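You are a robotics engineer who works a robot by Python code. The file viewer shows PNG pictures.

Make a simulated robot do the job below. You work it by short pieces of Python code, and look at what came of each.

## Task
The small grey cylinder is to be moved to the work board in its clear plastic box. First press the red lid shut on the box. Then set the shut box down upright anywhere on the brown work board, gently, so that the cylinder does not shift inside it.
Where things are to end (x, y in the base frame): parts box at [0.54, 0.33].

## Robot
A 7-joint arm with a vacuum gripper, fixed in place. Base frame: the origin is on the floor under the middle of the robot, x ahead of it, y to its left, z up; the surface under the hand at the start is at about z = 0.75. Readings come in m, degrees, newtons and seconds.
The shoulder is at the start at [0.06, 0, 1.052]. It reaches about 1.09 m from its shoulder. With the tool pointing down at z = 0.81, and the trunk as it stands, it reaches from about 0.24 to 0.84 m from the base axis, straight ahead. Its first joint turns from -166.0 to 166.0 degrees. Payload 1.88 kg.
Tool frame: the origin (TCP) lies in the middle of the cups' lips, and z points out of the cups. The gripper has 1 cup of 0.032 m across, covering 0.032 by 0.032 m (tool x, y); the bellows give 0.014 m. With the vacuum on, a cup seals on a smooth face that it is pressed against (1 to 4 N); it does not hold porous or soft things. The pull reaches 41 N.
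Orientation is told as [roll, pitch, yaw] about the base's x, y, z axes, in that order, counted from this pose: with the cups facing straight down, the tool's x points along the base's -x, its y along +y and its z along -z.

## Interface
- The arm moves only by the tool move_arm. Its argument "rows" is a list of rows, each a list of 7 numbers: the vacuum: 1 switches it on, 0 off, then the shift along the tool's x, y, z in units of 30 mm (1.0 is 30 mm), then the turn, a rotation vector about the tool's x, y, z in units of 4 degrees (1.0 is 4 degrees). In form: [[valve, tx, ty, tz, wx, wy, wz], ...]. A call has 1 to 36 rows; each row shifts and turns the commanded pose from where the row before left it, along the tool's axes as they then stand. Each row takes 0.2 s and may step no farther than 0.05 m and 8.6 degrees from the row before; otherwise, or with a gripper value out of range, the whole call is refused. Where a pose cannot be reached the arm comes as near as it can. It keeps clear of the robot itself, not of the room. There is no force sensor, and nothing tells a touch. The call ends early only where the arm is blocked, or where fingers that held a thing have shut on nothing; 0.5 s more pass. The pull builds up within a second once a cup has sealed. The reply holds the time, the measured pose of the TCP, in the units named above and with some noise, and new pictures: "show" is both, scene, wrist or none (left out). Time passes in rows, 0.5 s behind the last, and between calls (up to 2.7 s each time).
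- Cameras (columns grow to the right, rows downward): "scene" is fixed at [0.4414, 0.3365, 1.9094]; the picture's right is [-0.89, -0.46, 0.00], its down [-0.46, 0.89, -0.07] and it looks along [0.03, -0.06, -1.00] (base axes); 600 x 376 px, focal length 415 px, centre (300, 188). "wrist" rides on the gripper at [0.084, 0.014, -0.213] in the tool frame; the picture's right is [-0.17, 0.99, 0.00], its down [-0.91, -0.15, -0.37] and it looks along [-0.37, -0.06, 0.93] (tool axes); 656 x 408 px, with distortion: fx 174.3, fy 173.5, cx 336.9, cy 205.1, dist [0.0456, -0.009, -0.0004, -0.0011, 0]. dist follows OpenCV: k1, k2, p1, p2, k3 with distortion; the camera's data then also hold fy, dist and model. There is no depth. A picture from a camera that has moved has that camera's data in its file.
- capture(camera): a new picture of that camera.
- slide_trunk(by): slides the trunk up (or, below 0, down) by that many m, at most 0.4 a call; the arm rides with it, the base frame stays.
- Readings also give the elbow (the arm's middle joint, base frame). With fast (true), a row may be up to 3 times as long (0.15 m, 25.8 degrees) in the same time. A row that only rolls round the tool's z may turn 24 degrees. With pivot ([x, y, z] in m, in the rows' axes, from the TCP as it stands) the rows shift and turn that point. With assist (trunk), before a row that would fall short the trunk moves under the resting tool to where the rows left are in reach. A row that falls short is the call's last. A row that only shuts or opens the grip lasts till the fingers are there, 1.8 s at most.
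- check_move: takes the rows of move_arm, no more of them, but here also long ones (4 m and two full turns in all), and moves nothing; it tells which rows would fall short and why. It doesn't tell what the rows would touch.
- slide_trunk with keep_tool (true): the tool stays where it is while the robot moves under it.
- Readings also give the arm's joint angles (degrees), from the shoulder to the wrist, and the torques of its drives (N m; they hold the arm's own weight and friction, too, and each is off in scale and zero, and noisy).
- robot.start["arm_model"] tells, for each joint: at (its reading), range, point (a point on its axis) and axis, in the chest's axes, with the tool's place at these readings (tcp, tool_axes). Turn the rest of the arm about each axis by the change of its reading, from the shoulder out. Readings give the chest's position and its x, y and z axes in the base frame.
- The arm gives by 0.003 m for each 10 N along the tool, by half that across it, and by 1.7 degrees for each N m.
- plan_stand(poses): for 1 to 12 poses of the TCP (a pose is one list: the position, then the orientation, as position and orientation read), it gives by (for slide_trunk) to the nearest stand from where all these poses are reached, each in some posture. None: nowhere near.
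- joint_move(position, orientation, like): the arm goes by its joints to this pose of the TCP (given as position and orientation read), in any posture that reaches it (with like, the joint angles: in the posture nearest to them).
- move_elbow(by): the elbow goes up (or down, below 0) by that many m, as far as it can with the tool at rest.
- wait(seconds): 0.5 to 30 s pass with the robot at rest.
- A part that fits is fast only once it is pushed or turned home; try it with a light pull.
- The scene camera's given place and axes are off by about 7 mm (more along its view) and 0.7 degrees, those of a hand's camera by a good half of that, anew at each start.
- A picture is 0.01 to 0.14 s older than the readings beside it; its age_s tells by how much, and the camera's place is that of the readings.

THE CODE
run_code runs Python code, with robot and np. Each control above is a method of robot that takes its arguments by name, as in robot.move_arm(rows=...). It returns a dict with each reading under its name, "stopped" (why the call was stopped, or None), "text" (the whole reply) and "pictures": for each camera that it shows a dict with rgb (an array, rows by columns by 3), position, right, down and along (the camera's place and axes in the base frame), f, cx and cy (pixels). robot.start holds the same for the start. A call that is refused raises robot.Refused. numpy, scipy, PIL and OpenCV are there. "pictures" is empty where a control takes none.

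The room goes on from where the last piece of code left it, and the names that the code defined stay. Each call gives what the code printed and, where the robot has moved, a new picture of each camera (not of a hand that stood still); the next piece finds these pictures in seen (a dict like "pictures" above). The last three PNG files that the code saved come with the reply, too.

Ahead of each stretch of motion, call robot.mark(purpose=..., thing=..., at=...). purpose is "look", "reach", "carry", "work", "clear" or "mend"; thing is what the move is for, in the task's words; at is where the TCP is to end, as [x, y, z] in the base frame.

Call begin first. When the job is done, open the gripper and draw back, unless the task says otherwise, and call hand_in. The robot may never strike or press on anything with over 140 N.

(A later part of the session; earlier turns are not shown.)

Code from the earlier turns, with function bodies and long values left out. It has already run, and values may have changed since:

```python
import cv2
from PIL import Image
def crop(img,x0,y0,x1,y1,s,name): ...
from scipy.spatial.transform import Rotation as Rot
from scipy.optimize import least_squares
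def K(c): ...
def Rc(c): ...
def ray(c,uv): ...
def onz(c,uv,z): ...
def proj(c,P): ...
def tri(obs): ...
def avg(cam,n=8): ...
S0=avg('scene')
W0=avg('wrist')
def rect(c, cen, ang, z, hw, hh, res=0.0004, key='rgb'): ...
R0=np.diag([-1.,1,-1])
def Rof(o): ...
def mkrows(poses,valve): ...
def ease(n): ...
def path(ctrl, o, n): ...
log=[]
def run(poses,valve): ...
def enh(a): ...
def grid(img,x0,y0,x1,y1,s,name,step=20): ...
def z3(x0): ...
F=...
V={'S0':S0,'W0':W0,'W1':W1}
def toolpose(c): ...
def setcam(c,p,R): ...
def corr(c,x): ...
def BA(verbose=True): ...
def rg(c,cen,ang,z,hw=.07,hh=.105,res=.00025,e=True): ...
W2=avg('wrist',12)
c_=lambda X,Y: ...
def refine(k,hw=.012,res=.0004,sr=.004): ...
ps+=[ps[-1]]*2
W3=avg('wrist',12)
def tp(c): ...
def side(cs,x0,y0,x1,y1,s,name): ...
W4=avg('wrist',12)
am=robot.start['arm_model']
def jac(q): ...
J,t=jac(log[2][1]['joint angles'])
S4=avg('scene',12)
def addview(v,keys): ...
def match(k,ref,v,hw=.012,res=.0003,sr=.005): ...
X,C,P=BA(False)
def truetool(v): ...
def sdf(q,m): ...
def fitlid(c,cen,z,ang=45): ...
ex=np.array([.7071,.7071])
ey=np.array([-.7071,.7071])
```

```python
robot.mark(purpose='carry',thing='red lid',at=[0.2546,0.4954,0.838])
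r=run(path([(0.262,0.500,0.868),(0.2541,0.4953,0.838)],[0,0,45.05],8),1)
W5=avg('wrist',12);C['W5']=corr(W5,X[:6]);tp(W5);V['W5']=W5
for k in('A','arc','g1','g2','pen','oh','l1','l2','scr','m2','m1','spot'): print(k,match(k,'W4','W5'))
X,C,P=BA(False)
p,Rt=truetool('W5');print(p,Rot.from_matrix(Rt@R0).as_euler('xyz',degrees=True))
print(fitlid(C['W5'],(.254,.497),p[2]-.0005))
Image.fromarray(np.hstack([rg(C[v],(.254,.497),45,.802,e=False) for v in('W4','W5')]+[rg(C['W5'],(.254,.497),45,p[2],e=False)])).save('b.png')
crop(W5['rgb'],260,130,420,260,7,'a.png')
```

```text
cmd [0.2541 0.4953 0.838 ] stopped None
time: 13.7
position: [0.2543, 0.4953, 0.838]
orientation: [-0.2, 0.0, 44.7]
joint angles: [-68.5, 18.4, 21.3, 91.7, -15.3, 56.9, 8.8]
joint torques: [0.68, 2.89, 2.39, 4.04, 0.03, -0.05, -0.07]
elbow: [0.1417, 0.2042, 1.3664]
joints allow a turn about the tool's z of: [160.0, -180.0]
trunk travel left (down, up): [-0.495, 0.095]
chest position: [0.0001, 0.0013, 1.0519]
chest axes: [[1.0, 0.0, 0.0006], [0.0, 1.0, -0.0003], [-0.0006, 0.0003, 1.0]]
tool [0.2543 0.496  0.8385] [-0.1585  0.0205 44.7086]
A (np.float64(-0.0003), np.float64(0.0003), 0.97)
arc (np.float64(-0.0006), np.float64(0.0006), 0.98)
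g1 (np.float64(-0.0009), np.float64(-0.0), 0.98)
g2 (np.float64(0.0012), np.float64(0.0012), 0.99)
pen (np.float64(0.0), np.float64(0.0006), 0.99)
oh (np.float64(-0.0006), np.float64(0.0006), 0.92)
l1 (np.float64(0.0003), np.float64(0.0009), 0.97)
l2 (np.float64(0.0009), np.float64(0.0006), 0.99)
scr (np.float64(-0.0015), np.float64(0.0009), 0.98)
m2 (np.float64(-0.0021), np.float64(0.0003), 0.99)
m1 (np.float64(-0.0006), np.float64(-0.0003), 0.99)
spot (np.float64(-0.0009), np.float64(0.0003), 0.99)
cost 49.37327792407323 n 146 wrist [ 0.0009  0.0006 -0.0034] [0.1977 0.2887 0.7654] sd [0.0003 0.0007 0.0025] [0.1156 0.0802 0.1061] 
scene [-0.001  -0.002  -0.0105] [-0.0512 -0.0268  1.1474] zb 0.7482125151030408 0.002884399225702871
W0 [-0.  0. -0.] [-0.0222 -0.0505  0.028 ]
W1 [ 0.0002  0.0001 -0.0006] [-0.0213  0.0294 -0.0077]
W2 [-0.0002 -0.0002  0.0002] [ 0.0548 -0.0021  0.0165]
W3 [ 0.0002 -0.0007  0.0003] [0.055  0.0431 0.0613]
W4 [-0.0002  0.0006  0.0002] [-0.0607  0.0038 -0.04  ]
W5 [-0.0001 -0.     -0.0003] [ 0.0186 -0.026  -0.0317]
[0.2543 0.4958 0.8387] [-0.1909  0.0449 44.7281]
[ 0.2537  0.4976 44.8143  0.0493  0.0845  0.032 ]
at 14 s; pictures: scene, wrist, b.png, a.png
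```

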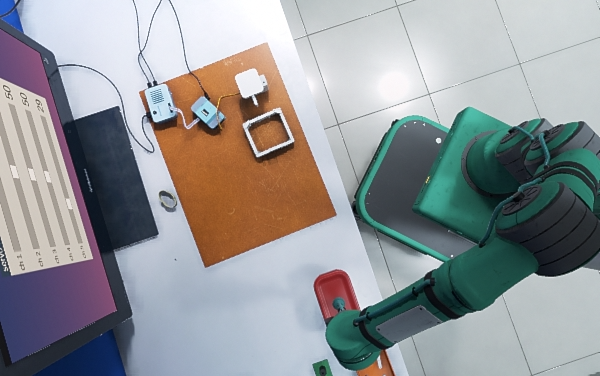

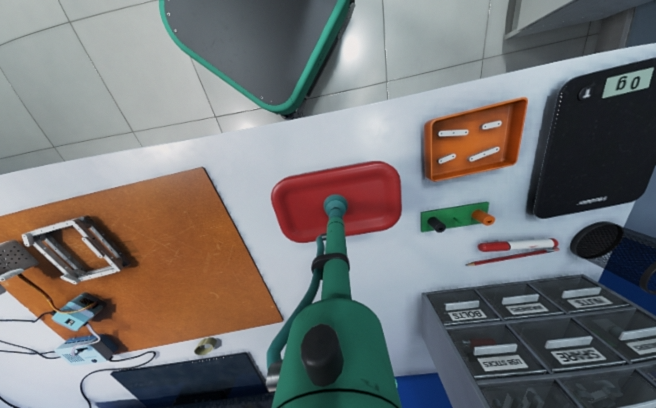

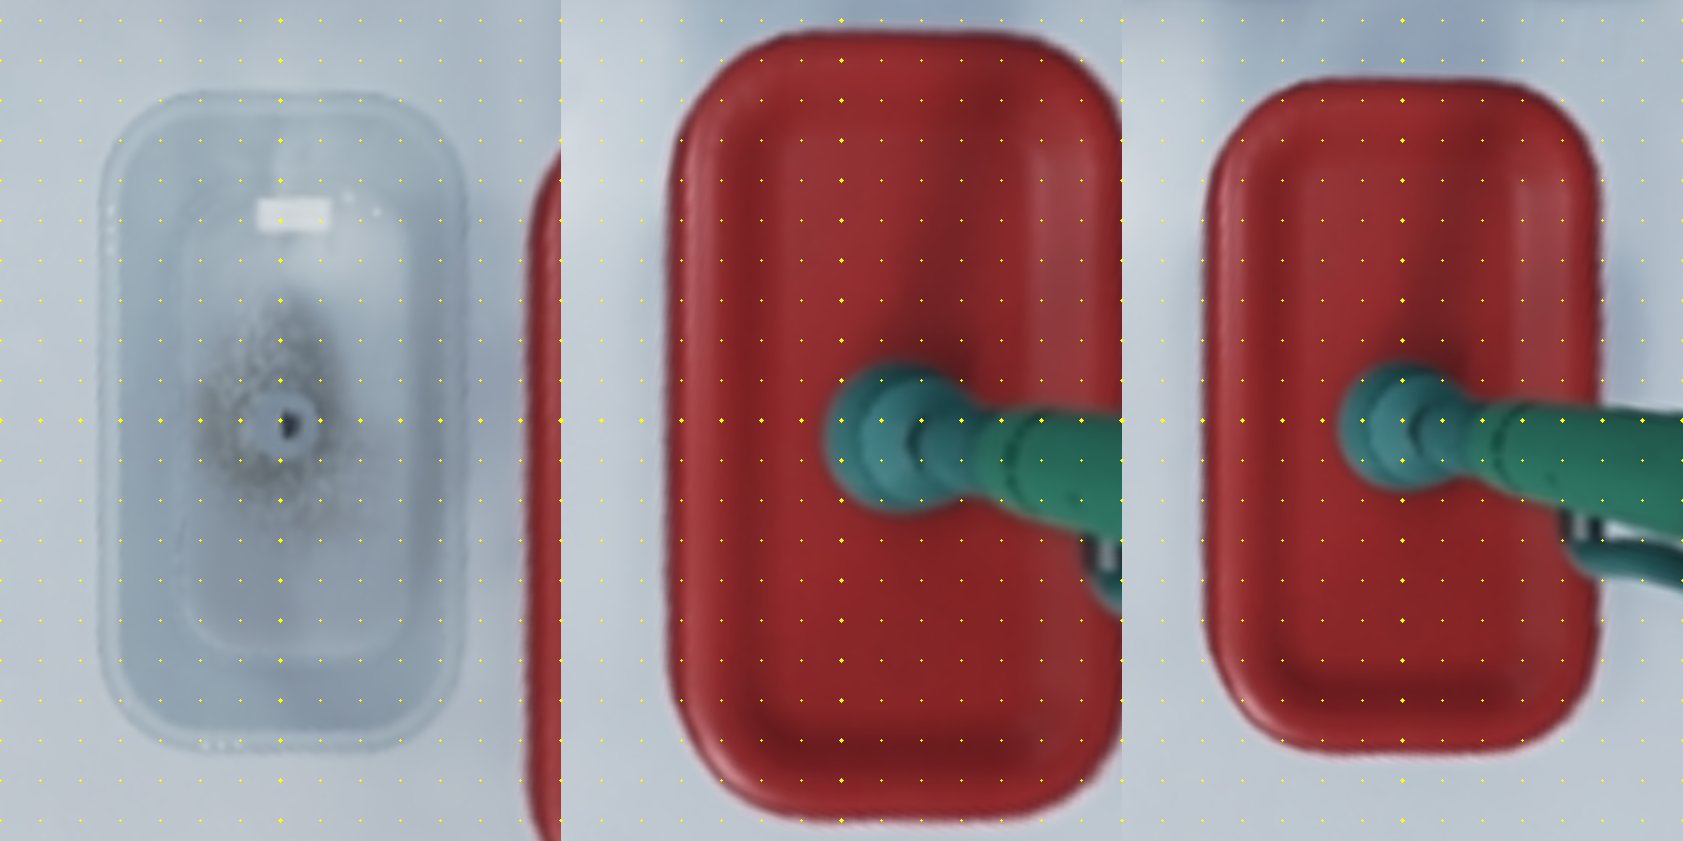

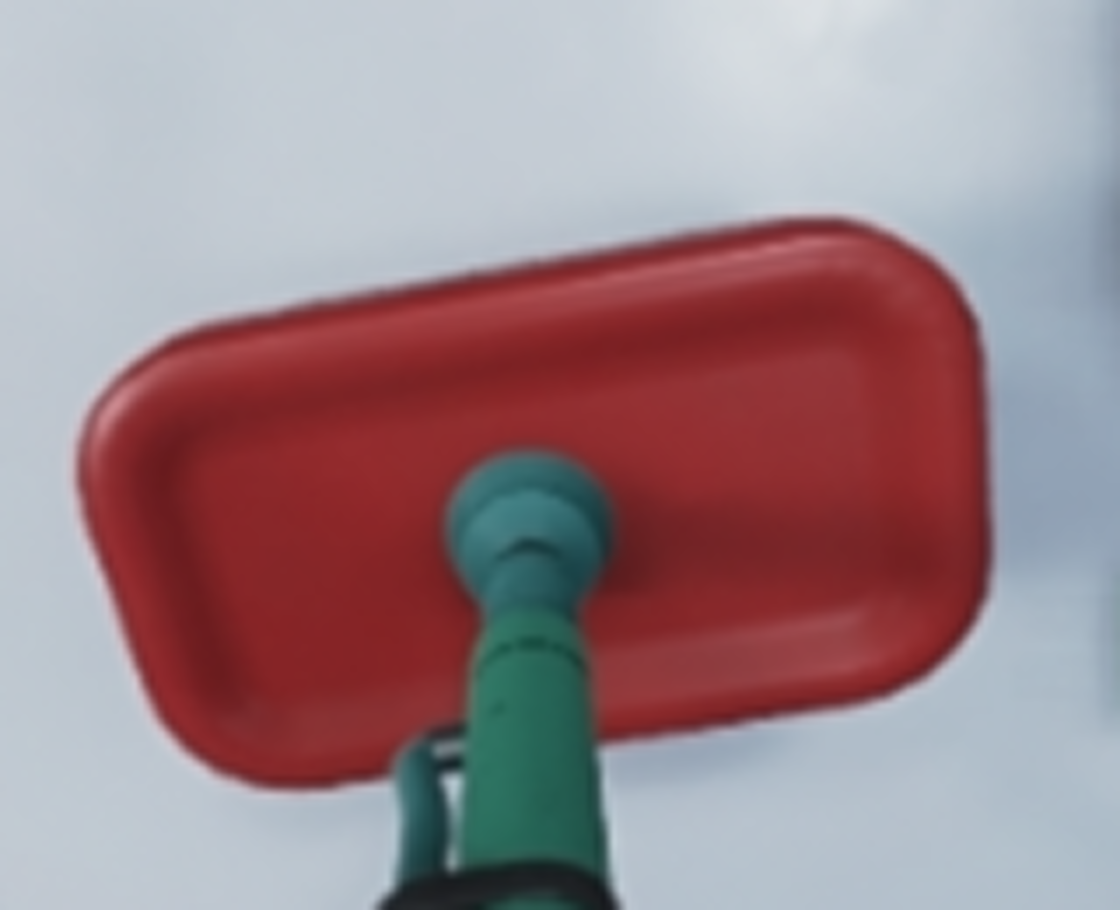

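```python
robot.mark(purpose='work',thing='red lid',at=[0.2545,0.4952,0.802])
r=run(path([(0.2543,0.4950,0.802)],[0.1,0,45.1],9),1)
W6=avg('wrist',12);C['W6']=corr(W6,X[:6]);tp(W6);S6=avg('scene')
side([W5,W6],260,130,420,260,5,'a.png');crop(S6['rgb'],290,250,390,340,9,'b.png')
```

```text
cmd [0.2543 0.495  0.802 ] stopped None
time: 16.0
position: [0.2559, 0.4994, 0.8184]
orientation: [-0.4, -0.2, 45.3]
joint angles: [-68.8, 20.3, 22.2, 90.8, -15.0, 54.5, 9.5]
joint torques: [4.44, 19.18, 17.89, 15.94, -0.92, 0.91, 0.1]
elbow: [0.1421, 0.2157, 1.3566]
joints allow a turn about the tool's z of: [160.0, -180.0]
trunk travel left (down, up): [-0.495, 0.095]
chest position: [-0.0014, -0.0014, 1.051]
chest axes: [[1.0, 0.0, 0.0015], [0.0, 1.0, 0.0004], [-0.0015, -0.0004, 1.0]]
tool [0.2547 0.4999 0.8191] [-0.3866 -0.2681 45.2674]
at 16 s; pictures: scene, wrist, a.png, b.png
```

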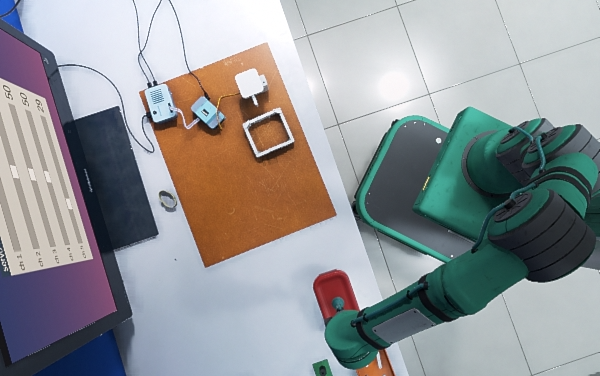

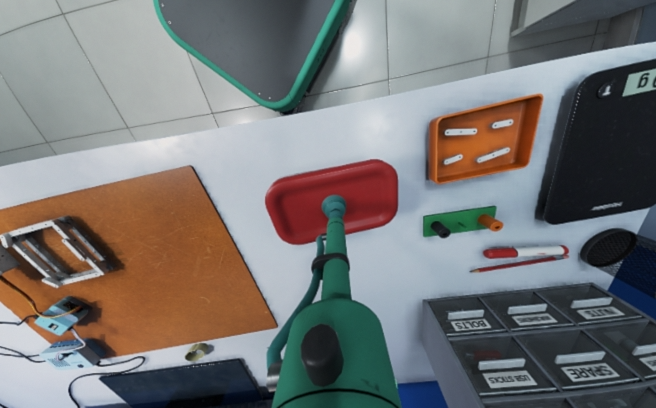

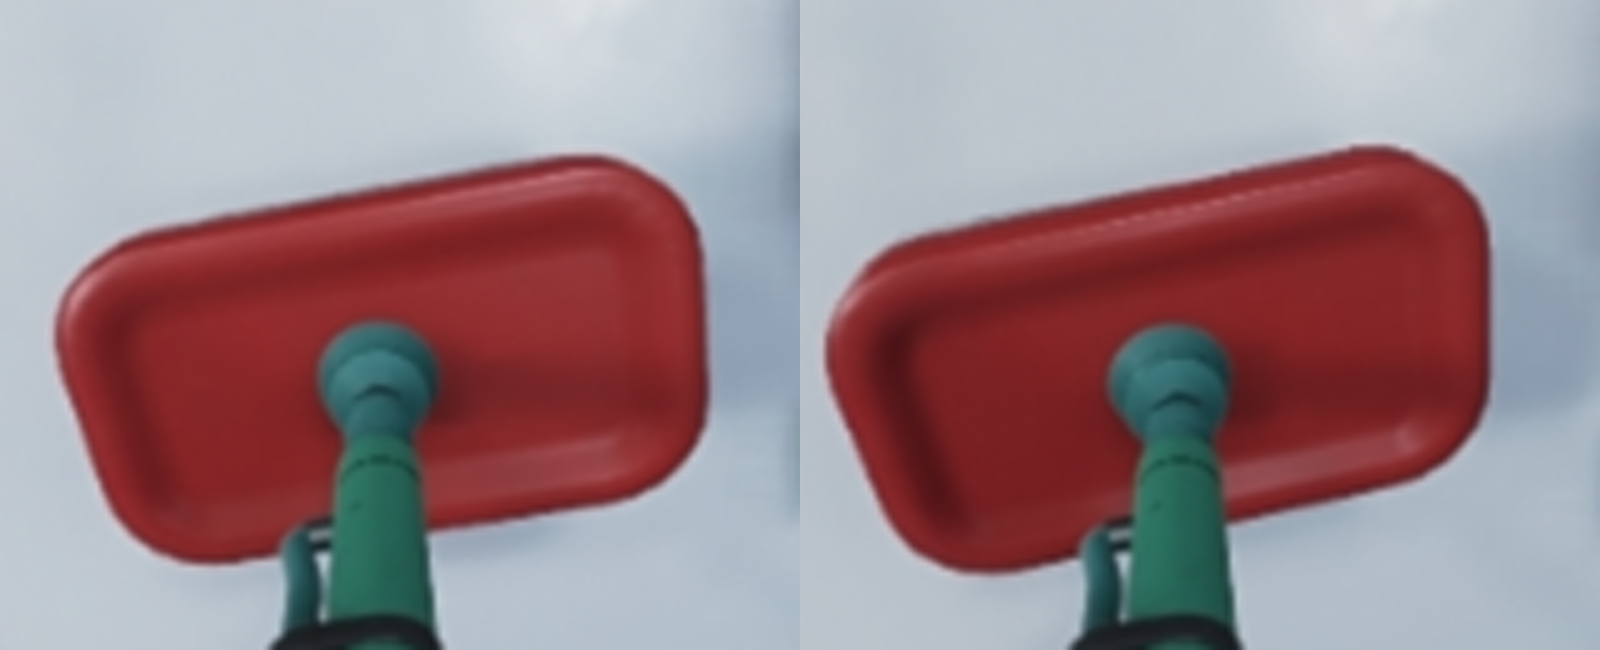

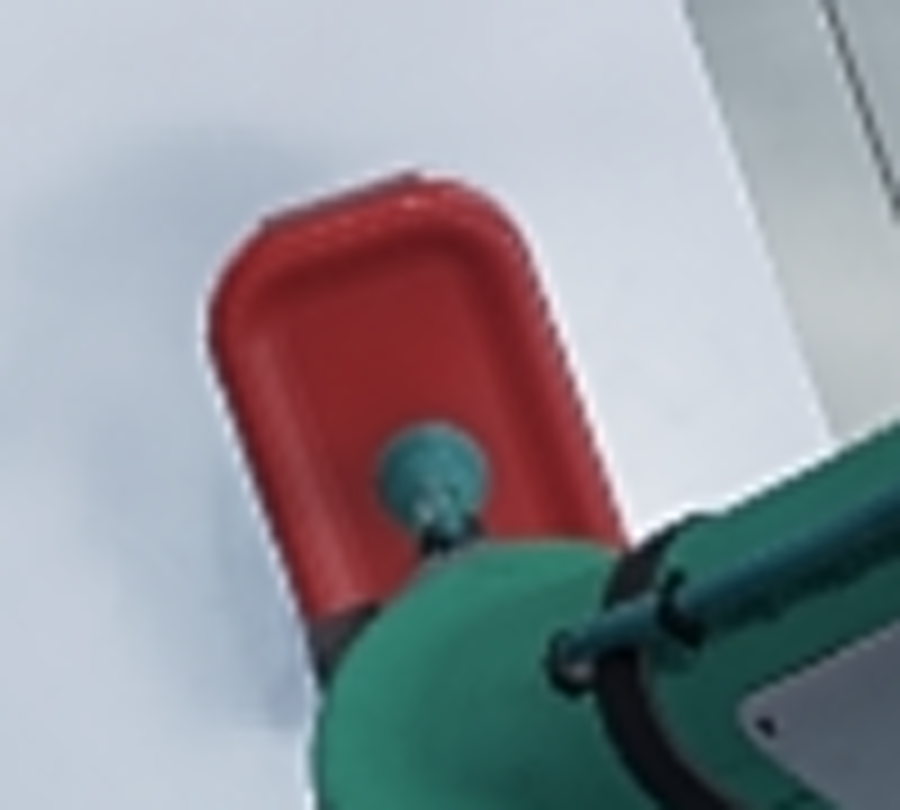

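```python
V['W6']=W6
for k in('A','arc','g1','g2','pen','oh','l1','l2','scr','m2','m1','spot'): match(k,'W5','W6')
X,C,P=BA(False);C['S6']=corr(S6,X[6:12]);C['S4']=corr(S4,X[6:12])
p,Rt=truetool('W6');print(p,Rot.from_matrix(Rt@R0).as_euler('xyz',degrees=True))
def redview(c,x0,y0,x1,y1,s,lo=50,hi=170):
    a=cv2.resize(c['rgbf'][y0:y1,x0:x1],None,fx=s,fy=s,interpolation=cv2.INTER_LANCZOS4)
    a=np.dstack([(a[...,0]-lo)/(hi-lo),(a[...,1]-15)/110,(a[...,2]-15)/130]);return (np.clip(a,0,1)*255).astype(np.uint8)
Image.fromarray(redview(W6,255,145,410,255,9)).save('a.png')
Image.fromarray(redview(W0,500,55,605,150,12)).save('b.png')
Image.fromarray(np.hstack([redview(S0,222,265,288,345,9),redview(S4,265,265,331,345,9),redview(S6,305,260,371,340,9)])).save('c.png')
```

```text
cost 53.22247715317048 n 170 wrist [ 0.0009  0.0006 -0.0034] [0.1978 0.2992 0.7334] sd [0.0003 0.0006 0.0024] [0.1049 0.0798 0.1017] 
scene [-0.0008 -0.0016 -0.0105] [-0.028  -0.0457  1.1322] zb 0.7481206606502675 0.0027710842874870095
W0 [-0.      0.0001  0.    ] [-0.0366 -0.0589  0.041 ]
W1 [ 0.0002  0.0001 -0.0006] [-0.0242  0.0264  0.0023]
W2 [-0.0002 -0.0002  0.0002] [ 0.062  -0.0006  0.025 ]
W3 [ 0.0002 -0.0007  0.0002] [0.0619 0.0457 0.0729]
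W4 [-0.0003  0.0006  0.0002] [-0.0628  0.0005 -0.028 ]
W5 [-0.0002  0.     -0.0002] [ 0.0172 -0.0299 -0.0111]
W6 [ 0.0004 -0.      0.    ] [ 0.0082  0.0161 -0.0832]
[0.2545 0.5002 0.8191] [-0.4016 -0.2568 45.3505]
at 16 s; pictures: a.png, b.png, c.png
```

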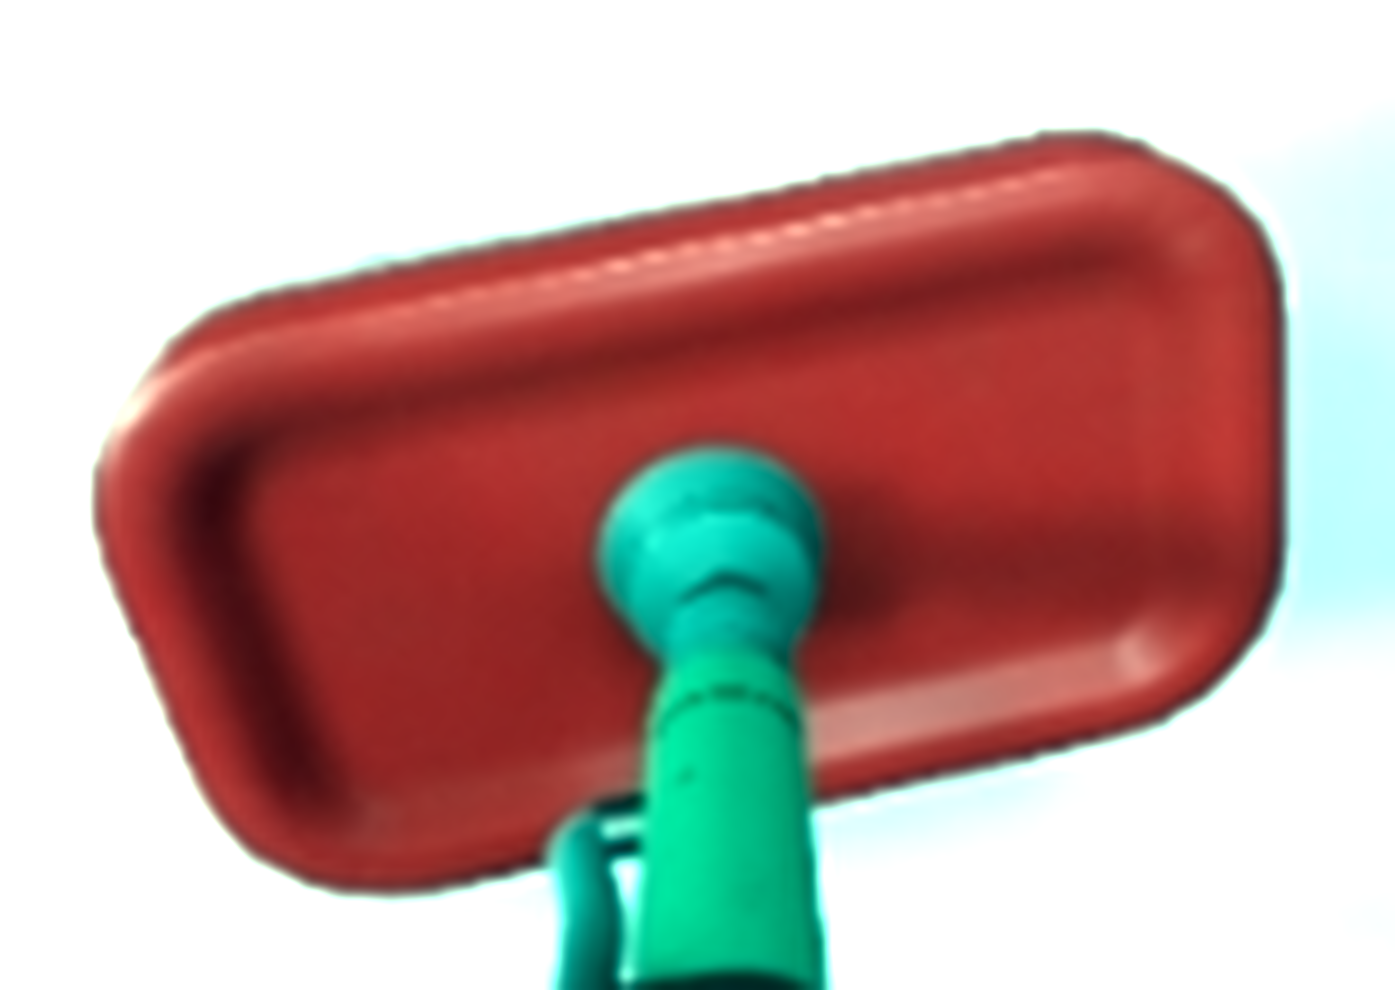

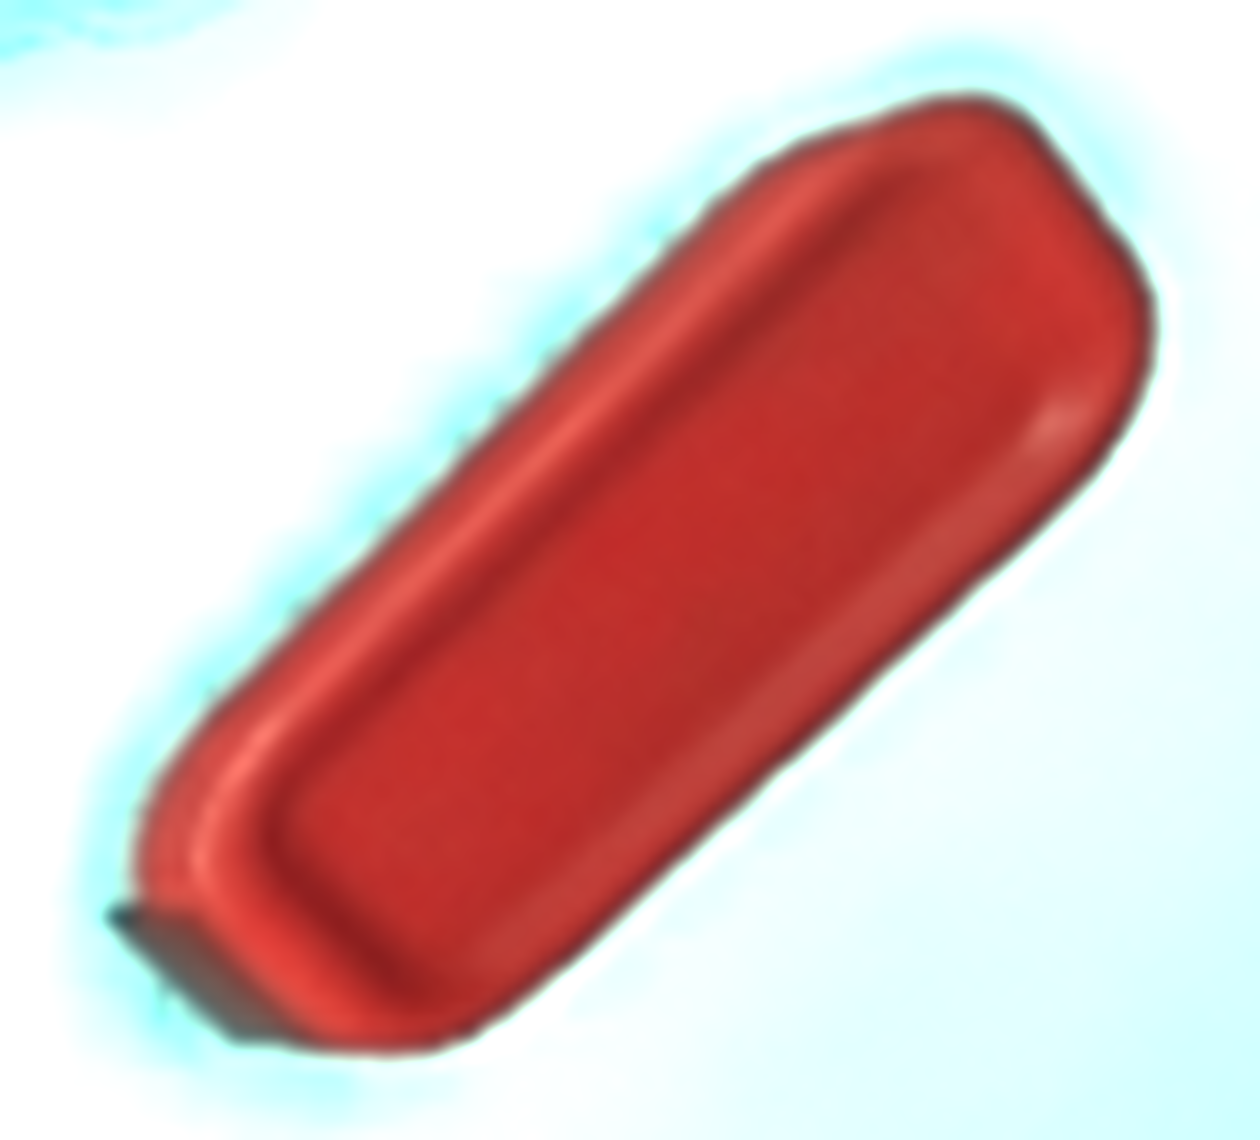

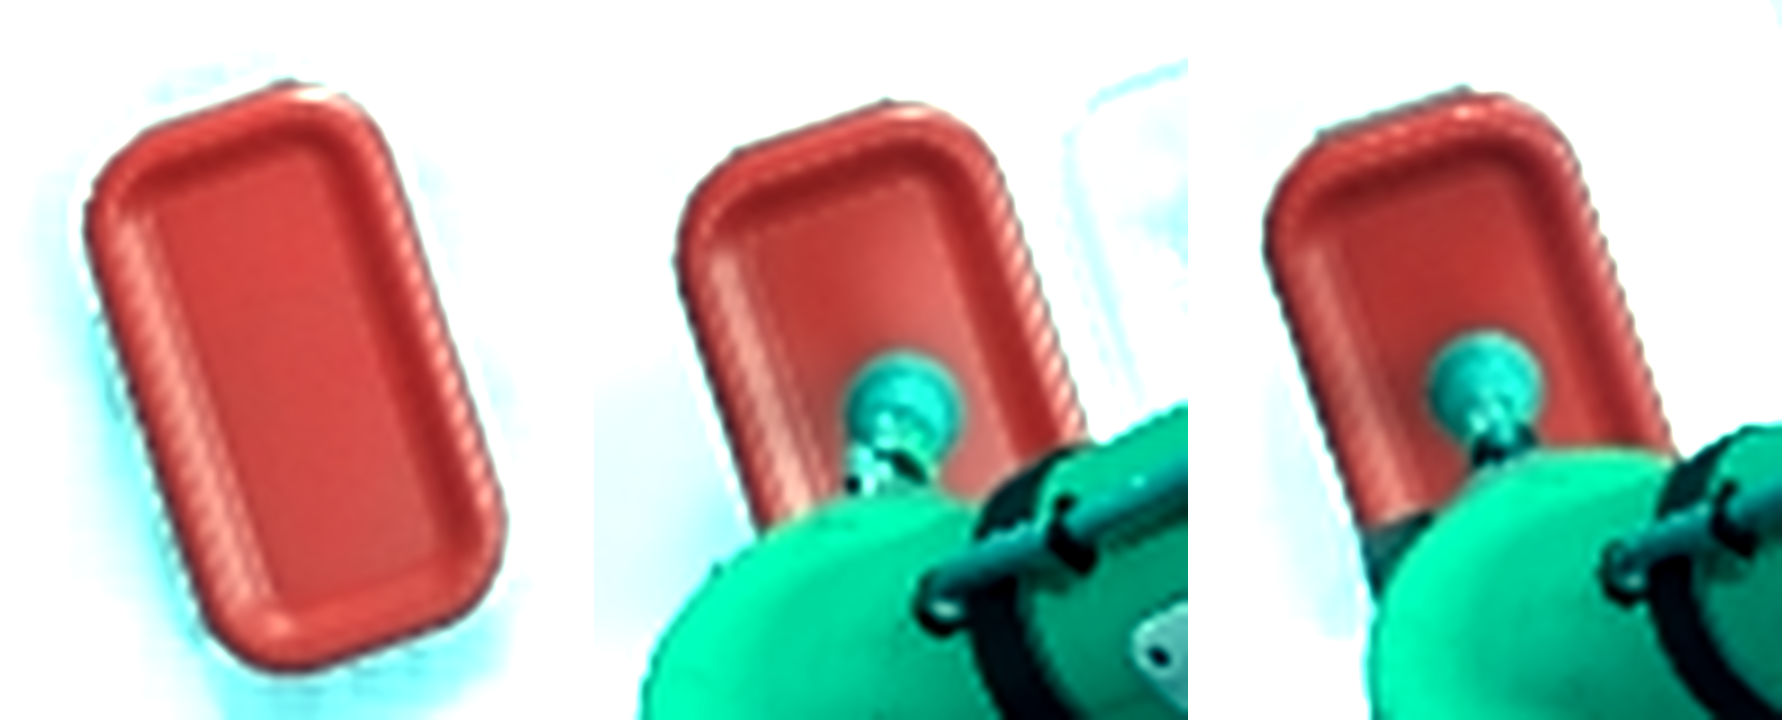

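```python
def ring(a,b,r,z,n=12):
    out=[]
    for k,(sx,sy) in enumerate(((1,1),(-1,1),(-1,-1),(1,-1))):
        t=np.linspace(0,np.pi/2,n)+k*np.pi/2
        out.append(np.c_[sx*(a-r)+r*np.cos(t),sy*(b-r)+r*np.sin(t),np.full(n,z)])
    return np.vstack(out)
def contour(c,cen,rad=80):
    u,v=proj(c,cen)[0].astype(int);x0,y0=max(u-rad,0),max(v-rad,0);s=6
    a=cv2.resize(c['rgbf'][y0:v+rad,x0:u+rad],None,fx=s,fy=s,interpolation=cv2.INTER_CUBIC)
    red=((a[...,0]-a[...,1]>45)&(a[...,1]-a[...,2]<12)).astype(np.uint8)
    n,lab,st,_=cv2.connectedComponentsWithStats(red);red=(lab==1+st[1:,4].argmax()).astype(np.uint8)
    k=lambda r:cv2.getStructuringElement(cv2.MORPH_ELLIPSE,(2*r+1,2*r+1))
    G=a[...,1];bg=cv2.dilate(G,k(14))
    m=((G<(bg+38)/2)&(cv2.dilate(red,k(10))>0)&(a[...,0]>a[...,1]-6)).astype(np.uint8)|red
    cs=max(cv2.findContours(m,cv2.RETR_EXTERNAL,cv2.CHAIN_APPROX_NONE)[0],key=len)[:,0].astype(float)
    return (cs+.5)/s-.5+[x0,y0]
TH=np.radians(np.arange(0,360,4)+45);N=np.c_[np.cos(TH),np.sin(TH)]
def shape(s):
    a,b,r,h,d=s[:5]
    return np.vstack([ring(a-.003,b-.003,r-.003,.0025),ring(a,b,r,0),ring(a+d,b+d,r+d,-h)])
def place(Q,m): return Q@(Rot.from_euler('z',m[5],degrees=True)*Rot.from_euler('xy',m[3:5],degrees=True)).as_matrix().T+m[:3]
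def toz(c,Q,z):
    p=c['position'];return (p+(Q-p)*((z-p[2])/(Q[:,2]-p[2]))[:,None])[:,:2]
cens={'S0':(.4465,.616,.768),'W0':(.4465,.616,.768),'W1':(.4465,.616,.768),'W2':(.4465,.616,.768),'W3':(.4465,.616,.768),'W5':(.254,.497,.838),'W6':(.254,.497,.82),'S6':(.254,.497,.82)}
CT={v:contour(C[v],cens[v],80 if v[0]=='W' else 42) for v in cens}
def sres(v,s,m):
    z=cens[v][2];o=(onz(C[v],cv2.convexHull(CT[v].astype(np.float32))[:,0],z)[:,:2]@N.T).max(0)
    r=((toz(C[v],place(shape(s),m),z)@N.T).max(0)-o);a=(np.degrees(TH)-45)%360
    if v=='W0': r=r[(a<190)|(a>310)]/1.5
    if v=='W1': r=r[(a<181)]/1.3
    if v=='S0': r=r[(a<245)|(a>290)]/1.5
    if v[0]=='S' and v!='S0': r=r[((a>184)&(a<235))|(a>305)]/1.5
    return r/.0003
def f(x):
    s=x[:5];return np.concatenate([sres(v,s,x[5:11]) for v in('S0','W0','W1','W2','W3')])
sol=least_squares(f,[.049,.085,.032,.011,0,.4465,.616,.768,0,0,44.8],loss='soft_l1',x_scale=[.001]*8+[1]*3)
SH=sol.x[:5];print('shape',SH,'pose',sol.x[5:],np.std(sol.fun))
def lidpose(vs,m0):
    s=least_squares(lambda m:np.concatenate([sres(v,SH,m) for v in vs]),m0,loss='soft_l1',x_scale=[.001]*3+[1]*3);print(vs,s.x,np.std(s.fun));return s.x
m5=lidpose(['W5'],[.254,.497,.838,0,0,45]);m6=lidpose(['W6'],[.254,.497,.82,-5,5,45]);m6=lidpose(['W6','S6'],m6)
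BC=np.array([.2542,.4972])
for m in(m5,m6):
    a,b,r_,h,d=SH
    Q=place(np.array([[-a-d,0,-h],[a+d,0,-h],[0,-b-d,-h],[0,b+d,-h],[-a-d,-.055,-h],[a+d,-.055,-h],[-a-d,.055,-h],[a+d,.055,-h],[-.023,-b,-.02],[.023,-b,-.02],[-.023,b,-.02],[.023,b,-.02]]),m)
    print(np.round(np.c_[(Q[:,:2]-BC)@ex,(Q[:,:2]-BC)@ey,Q[:,2]]*1000,1))
```

```text
shape [0.0484 0.0849 0.0296 0.0148 0.    ] pose [ 0.4467  0.6173  0.7695 -0.2147 -0.5137 44.623 ] 1.156523498580282
['W5'] [ 0.2546  0.4989  0.8375 -0.0701 -0.1574 44.7682] 0.43753812632166544
['W6'] [ 0.2546  0.5012  0.8225 -7.0894  5.8106 44.9178] 0.5324229857267498
['W6', 'S6'] [ 0.2545  0.5014  0.8226 -7.3614  5.9651 44.7454] 0.6998112393728244
[[-46.9   1.1 822.5]
 [ 49.9   0.7 822.8]
 [  1.2 -84.  822.8]
 [  1.9  85.8 822.5]
 [-47.1 -53.9 822.6]
 [ 49.7 -54.3 822.9]
 [-46.7  56.1 822.5]
 [ 50.2  55.7 822.7]
 [-21.8 -83.9 817.5]
 [ 24.2 -84.1 817.7]
 [-21.1  85.9 817.3]
 [ 24.9  85.7 817.5]]
[[-46.6   1.1 812.9]
 [ 49.8   0.6 802.9]
 [  2.4 -83.4 818.7]
 [  0.8  85.1 797.1]
 [-46.1 -53.5 820. ]
 [ 50.2 -53.9 809.9]
 [-47.1  55.6 805.9]
 [ 49.3  55.2 795.9]
 [-21.1 -83.9 816. ]
 [ 24.7 -84.1 811.3]
 [-22.6  84.5 794.4]
 [ 23.2  84.3 789.6]]
at 16 s; pictures: none, as the robot has not moved
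```

```python
from scipy.ndimage import map_coordinates,gaussian_filter1d
def perim(a,b,r,step=.001):
    Q=ring(a,b,r,0,40)[:,:2];Q=np.vstack([Q,Q[:1]]);L=np.r_[0,np.cumsum(np.linalg.norm(np.diff(Q,axis=0),axis=1))]
    s=np.arange(0,L[-1],step);q=np.c_[np.interp(s,L,Q[:,0]),np.interp(s,L,Q[:,1])]
    t=np.roll(q,-1,0)-np.roll(q,1,0);t/=np.linalg.norm(t,axis=1)[:,None];return q,np.c_[t[:,1],-t[:,0]]
offs=np.arange(-.010,.0061,.0001)
def unroll(c,m,z,a=.046,b=.082,r=.028):
    q,n=perim(a,b,r);Q=q[None]+offs[:,None,None]*n[None]
    Pw=place(np.c_[Q.reshape(-1,2),np.zeros(Q.size//2)],np.array([m[0],m[1],z,0,0,m[2]]));uv=proj(c,Pw)
    return map_coordinates(c['rgbf'].mean(2),[uv[:,1],uv[:,0]],order=3,cval=np.nan).reshape(Q.shape[:2]),uv.reshape(Q.shape)
ims=[]
for v in('S0','W0','W1','W4','W2'):
    I,uv=unroll(C[v],(.2542,.4972,44.8),.804);I=I-np.nanmean(I[-15:],0)
    im=np.clip(np.nan_to_num(I)*5+220,0,255).astype(np.uint8);im=cv2.resize(im,None,fx=3.5,fy=1.3);im=np.dstack([im]*3);im[130,::6]=(255,0,0);im[-2:]=(0,0,255);ims.append(im)
Image.fromarray(np.vstack(ims)).save('a.png')
a=cv2.resize(W2['rgbf'][0:60,250:440],None,fx=8,fy=8,interpolation=cv2.INTER_CUBIC);b=cv2.resize(W3['rgbf'][0:60,250:440],None,fx=8,fy=8,interpolation=cv2.INTER_CUBIC)
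Image.fromarray(np.clip((np.vstack([a,b])-110)*2.5,0,255).astype(np.uint8)).save('b.png')
a=cv2.resize(W0['rgbf'][0:70,470:580],None,fx=12,fy=12,interpolation=cv2.INTER_CUBIC)
Image.fromarray(np.clip((a-100)*2.5,0,255).astype(np.uint8)).save('c.png')
```

```text
code19:14: RuntimeWarning: Mean of empty slice
  I,uv=unroll(C[v],(.2542,.4972,44.8),.804);I=I-np.nanmean(I[-15:],0)
at 16 s; pictures: a.png, b.png, c.png
```

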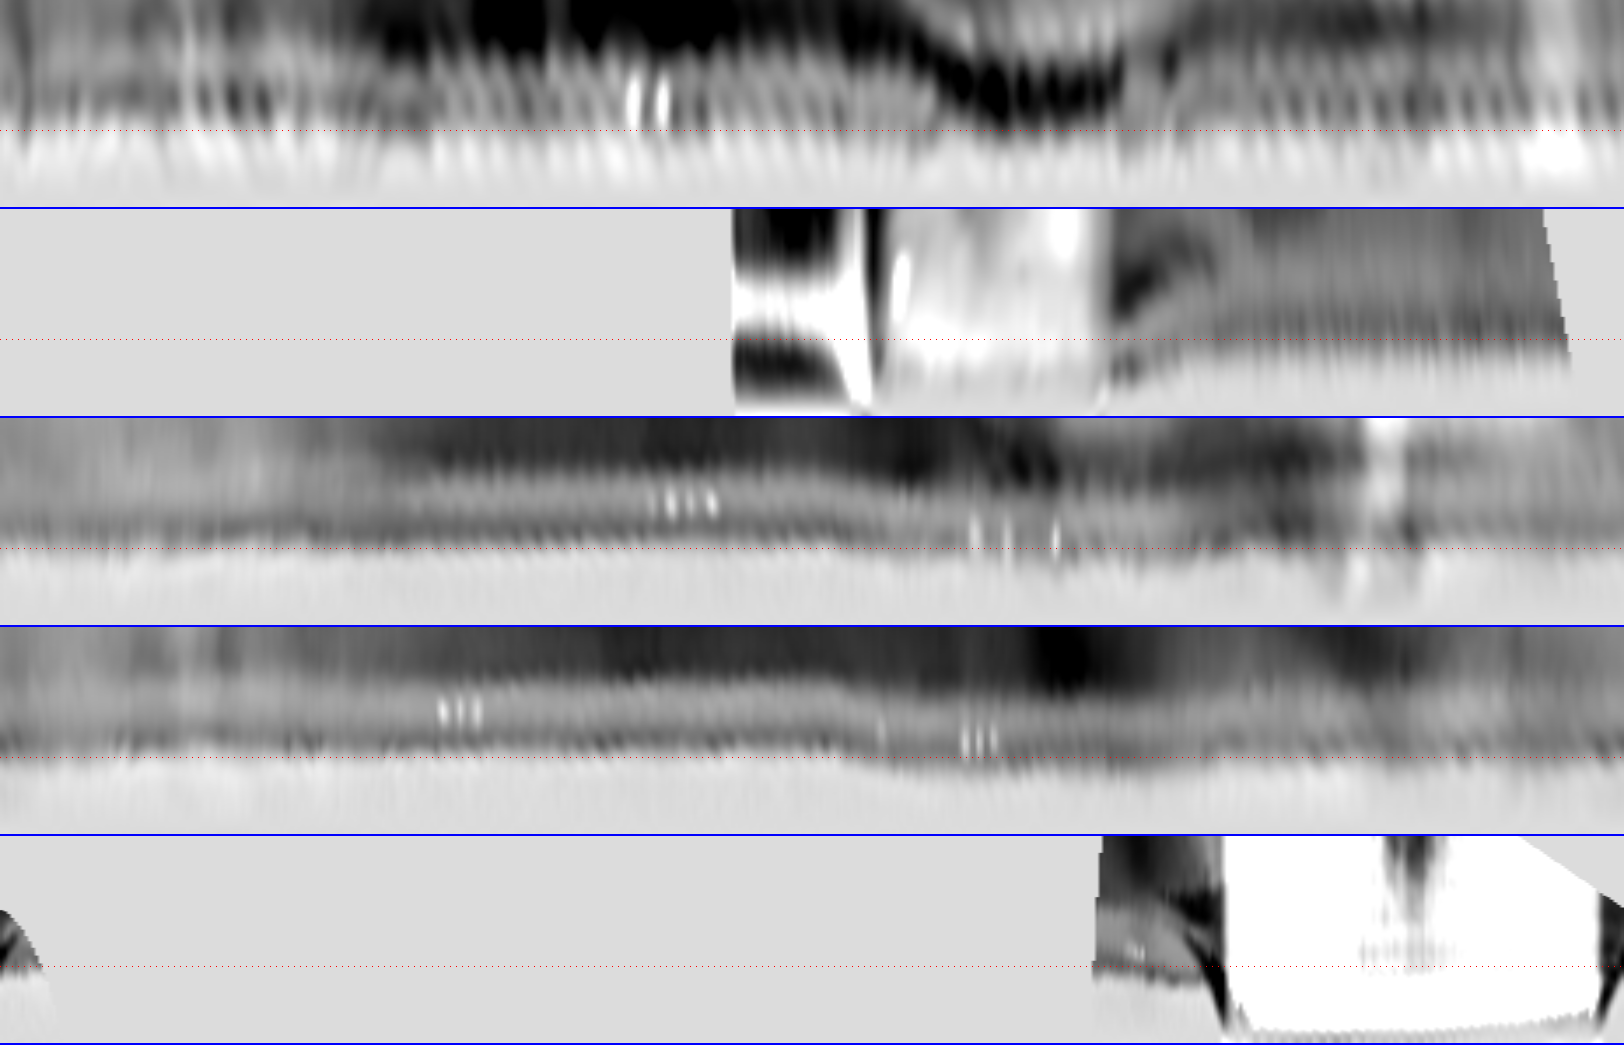

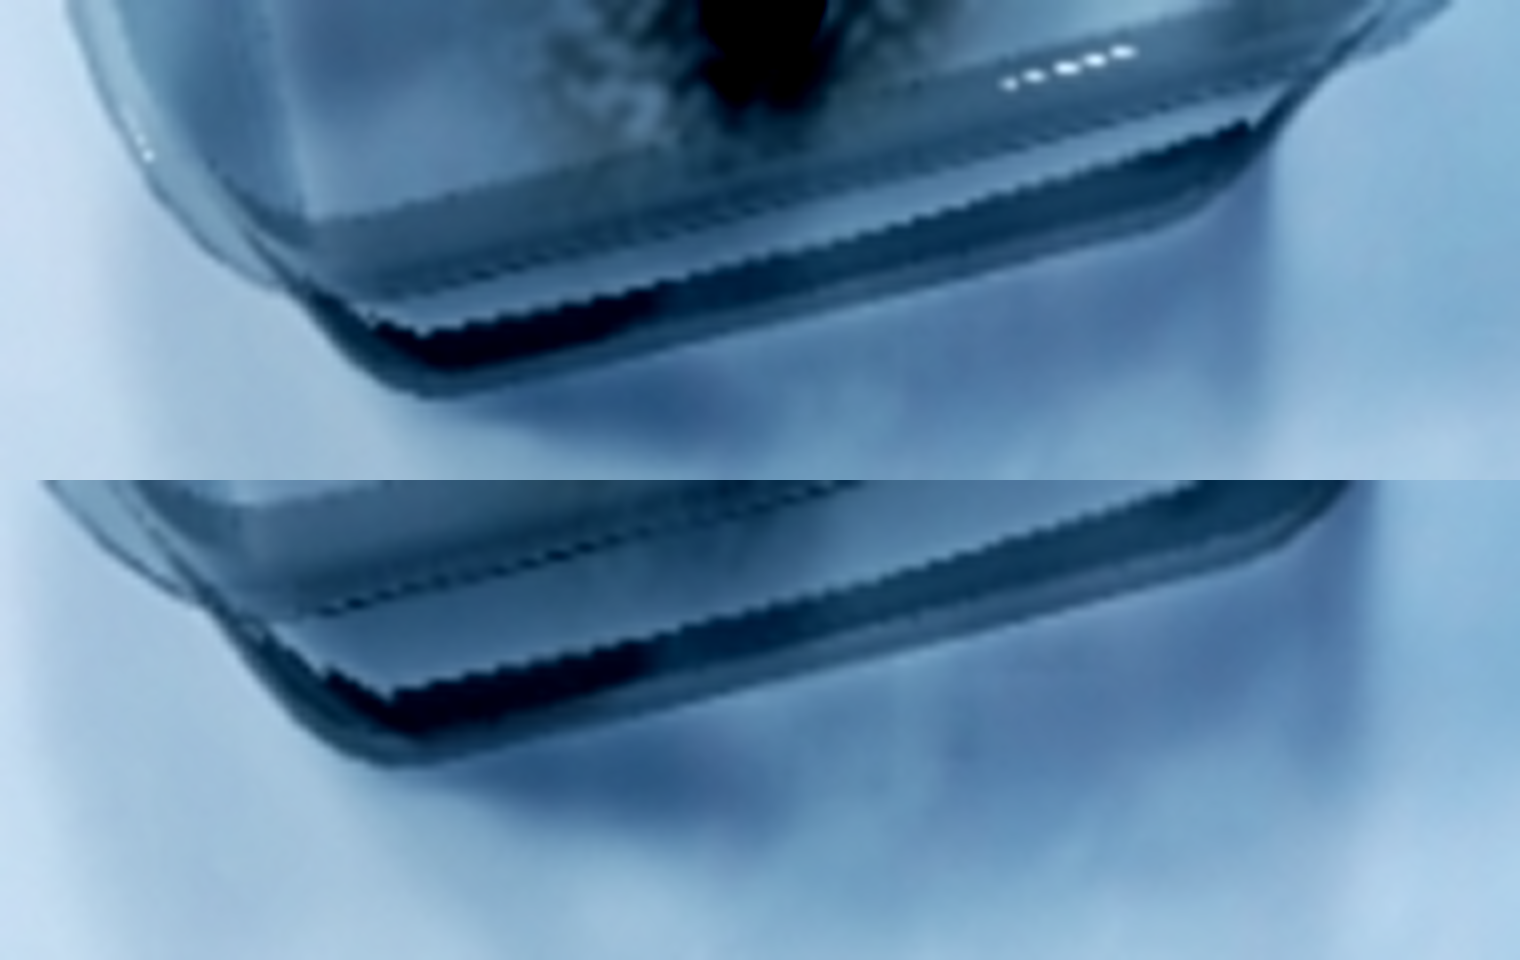

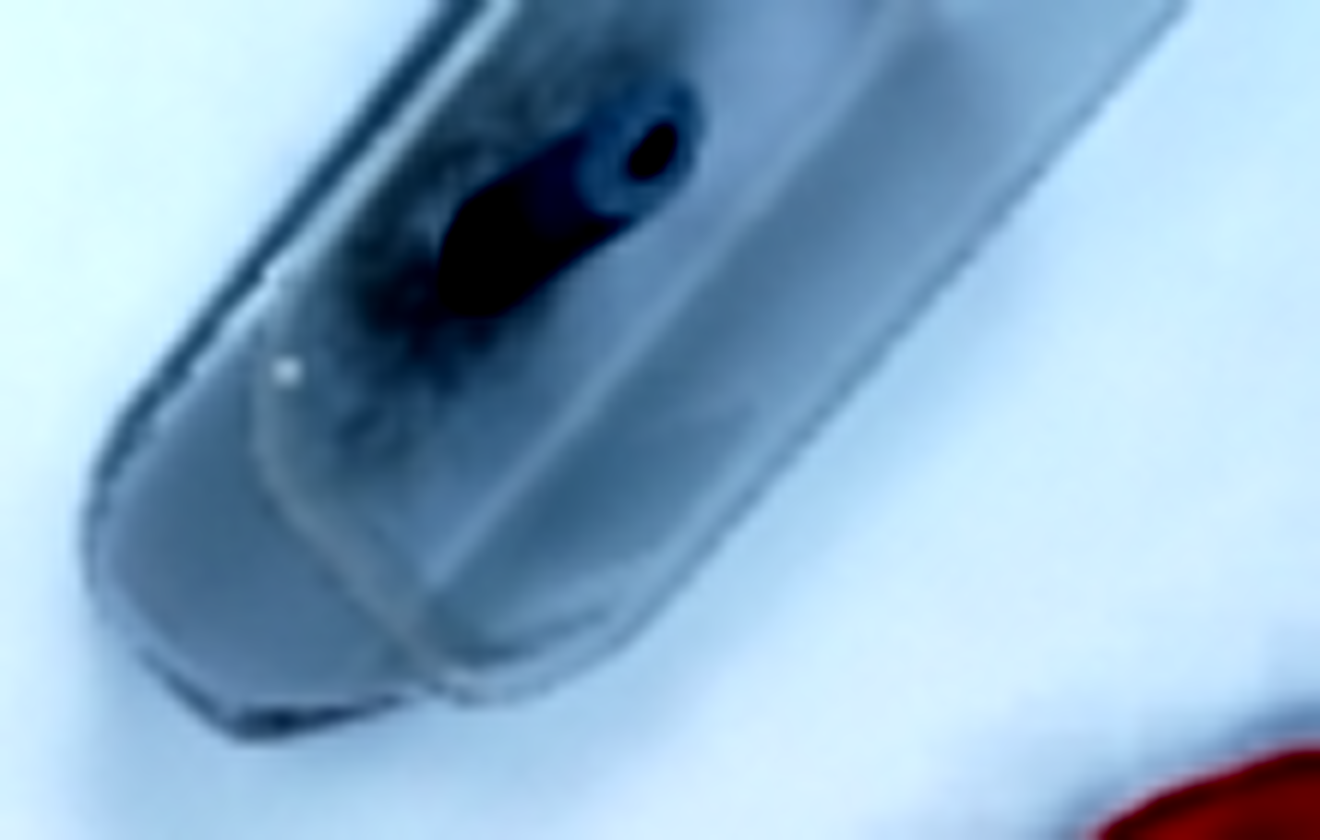

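```python
robot.mark(purpose='mend',thing='red lid',at=[0.2543,0.4937,0.872])
ps=path([(0.2543,0.4950,0.84),(0.2543,0.4950,0.85),(0.2543,0.4937,0.872)],[0.1,0,45.1],10)
r=run(ps,1)
W7=avg('wrist',16);C['W7']=corr(W7,X[:6]);V['W7']=W7;S7=avg('scene',12)
KEYS=('A','arc','g1','g2','pen','oh','l1','l2','scr','m2','m1','spot','dot','B','knob')
for k in KEYS: match(k,'W4','W7')
X,C,P=BA(False);C['S7']=corr(S7,X[6:12])
p,Rt=truetool('W7');print(p,Rot.from_matrix(Rt@R0).as_euler('xyz',degrees=True))
for v in('W7','S7'): cens[v]=(.254,.496,.872);CT[v]=contour(C[v],cens[v],80 if v[0]=='W' else 42)
m7=lidpose(['W7'],[.254,.497,.872,0,0,45]);lidpose(['W7','S7'],m7)
Image.fromarray(np.hstack([np.clip((rg(C[v],(.2547,.4972),45,.804,hw=.058,e=False).astype(float)-110)*2.4,0,255).astype(np.uint8) for v in('W4','W7','S0','S7')])).save('b.png')
```

```text
cmd [0.2543 0.4937 0.872 ] stopped None
time: 18.1
position: [0.2538, 0.4928, 0.8719]
orientation: [-0.2, 0.1, 45.2]
joint angles: [-68.4, 16.2, 19.6, 91.7, -16.6, 61.5, 6.7]
joint torques: [1.89, 4.51, 4.43, 6.7, -0.5, 1.26, -0.07]
elbow: [0.1354, 0.1895, 1.3817]
joints allow a turn about the tool's z of: [160.0, -180.0]
trunk travel left (down, up): [-0.495, 0.095]
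chest position: [-0.0012, 0.0002, 1.0514]
chest axes: [[1.0, 0.0, 0.0006], [0.0, 1.0, -0.0005], [-0.0006, 0.0005, 1.0]]
cost 59.548289394248364 n 200 wrist [ 0.0009  0.0007 -0.0038] [0.2227 0.2831 0.765 ] sd [0.0003 0.0006 0.0024] [0.101  0.0787 0.0984] 
scene [-0.0016 -0.0019 -0.0105] [-0.044   0.0024  1.1683] zb 0.7486110272464084 0.0027642232637542967
W0 [0.     0.0001 0.    ] [-0.0328 -0.0645  0.0369]
W1 [ 0.0003  0.0001 -0.0005] [-0.0376  0.0269  0.0105]
W2 [-0.0002 -0.0001  0.0002] [ 0.0563 -0.0083  0.0291]
W3 [ 0.0001 -0.0006  0.0002] [0.0613 0.0429 0.0805]
W4 [-0.0002  0.0007  0.0002] [-0.0786 -0.0003 -0.0197]
W5 [-0.0001  0.0001 -0.0001] [-0.006  -0.0238  0.0001]
W6 [0.0005 0.0001 0.0001] [-0.016   0.0203 -0.0708]
W7 [-0.0003 -0.0006 -0.0002] [ 0.0917  0.0022 -0.0417]
[0.2541 0.4948 0.8733] [-0.0905  0.1093 45.1142]
['W7'] [ 0.2542  0.4956  0.8778 -6.1819  5.9146 44.7808] 0.4915987015546469
['W7', 'S7'] [ 0.2539  0.4956  0.8778 -6.42    5.6789 44.5858] 0.6262477675719762
at 18 s; pictures: scene, wrist, b.png
```

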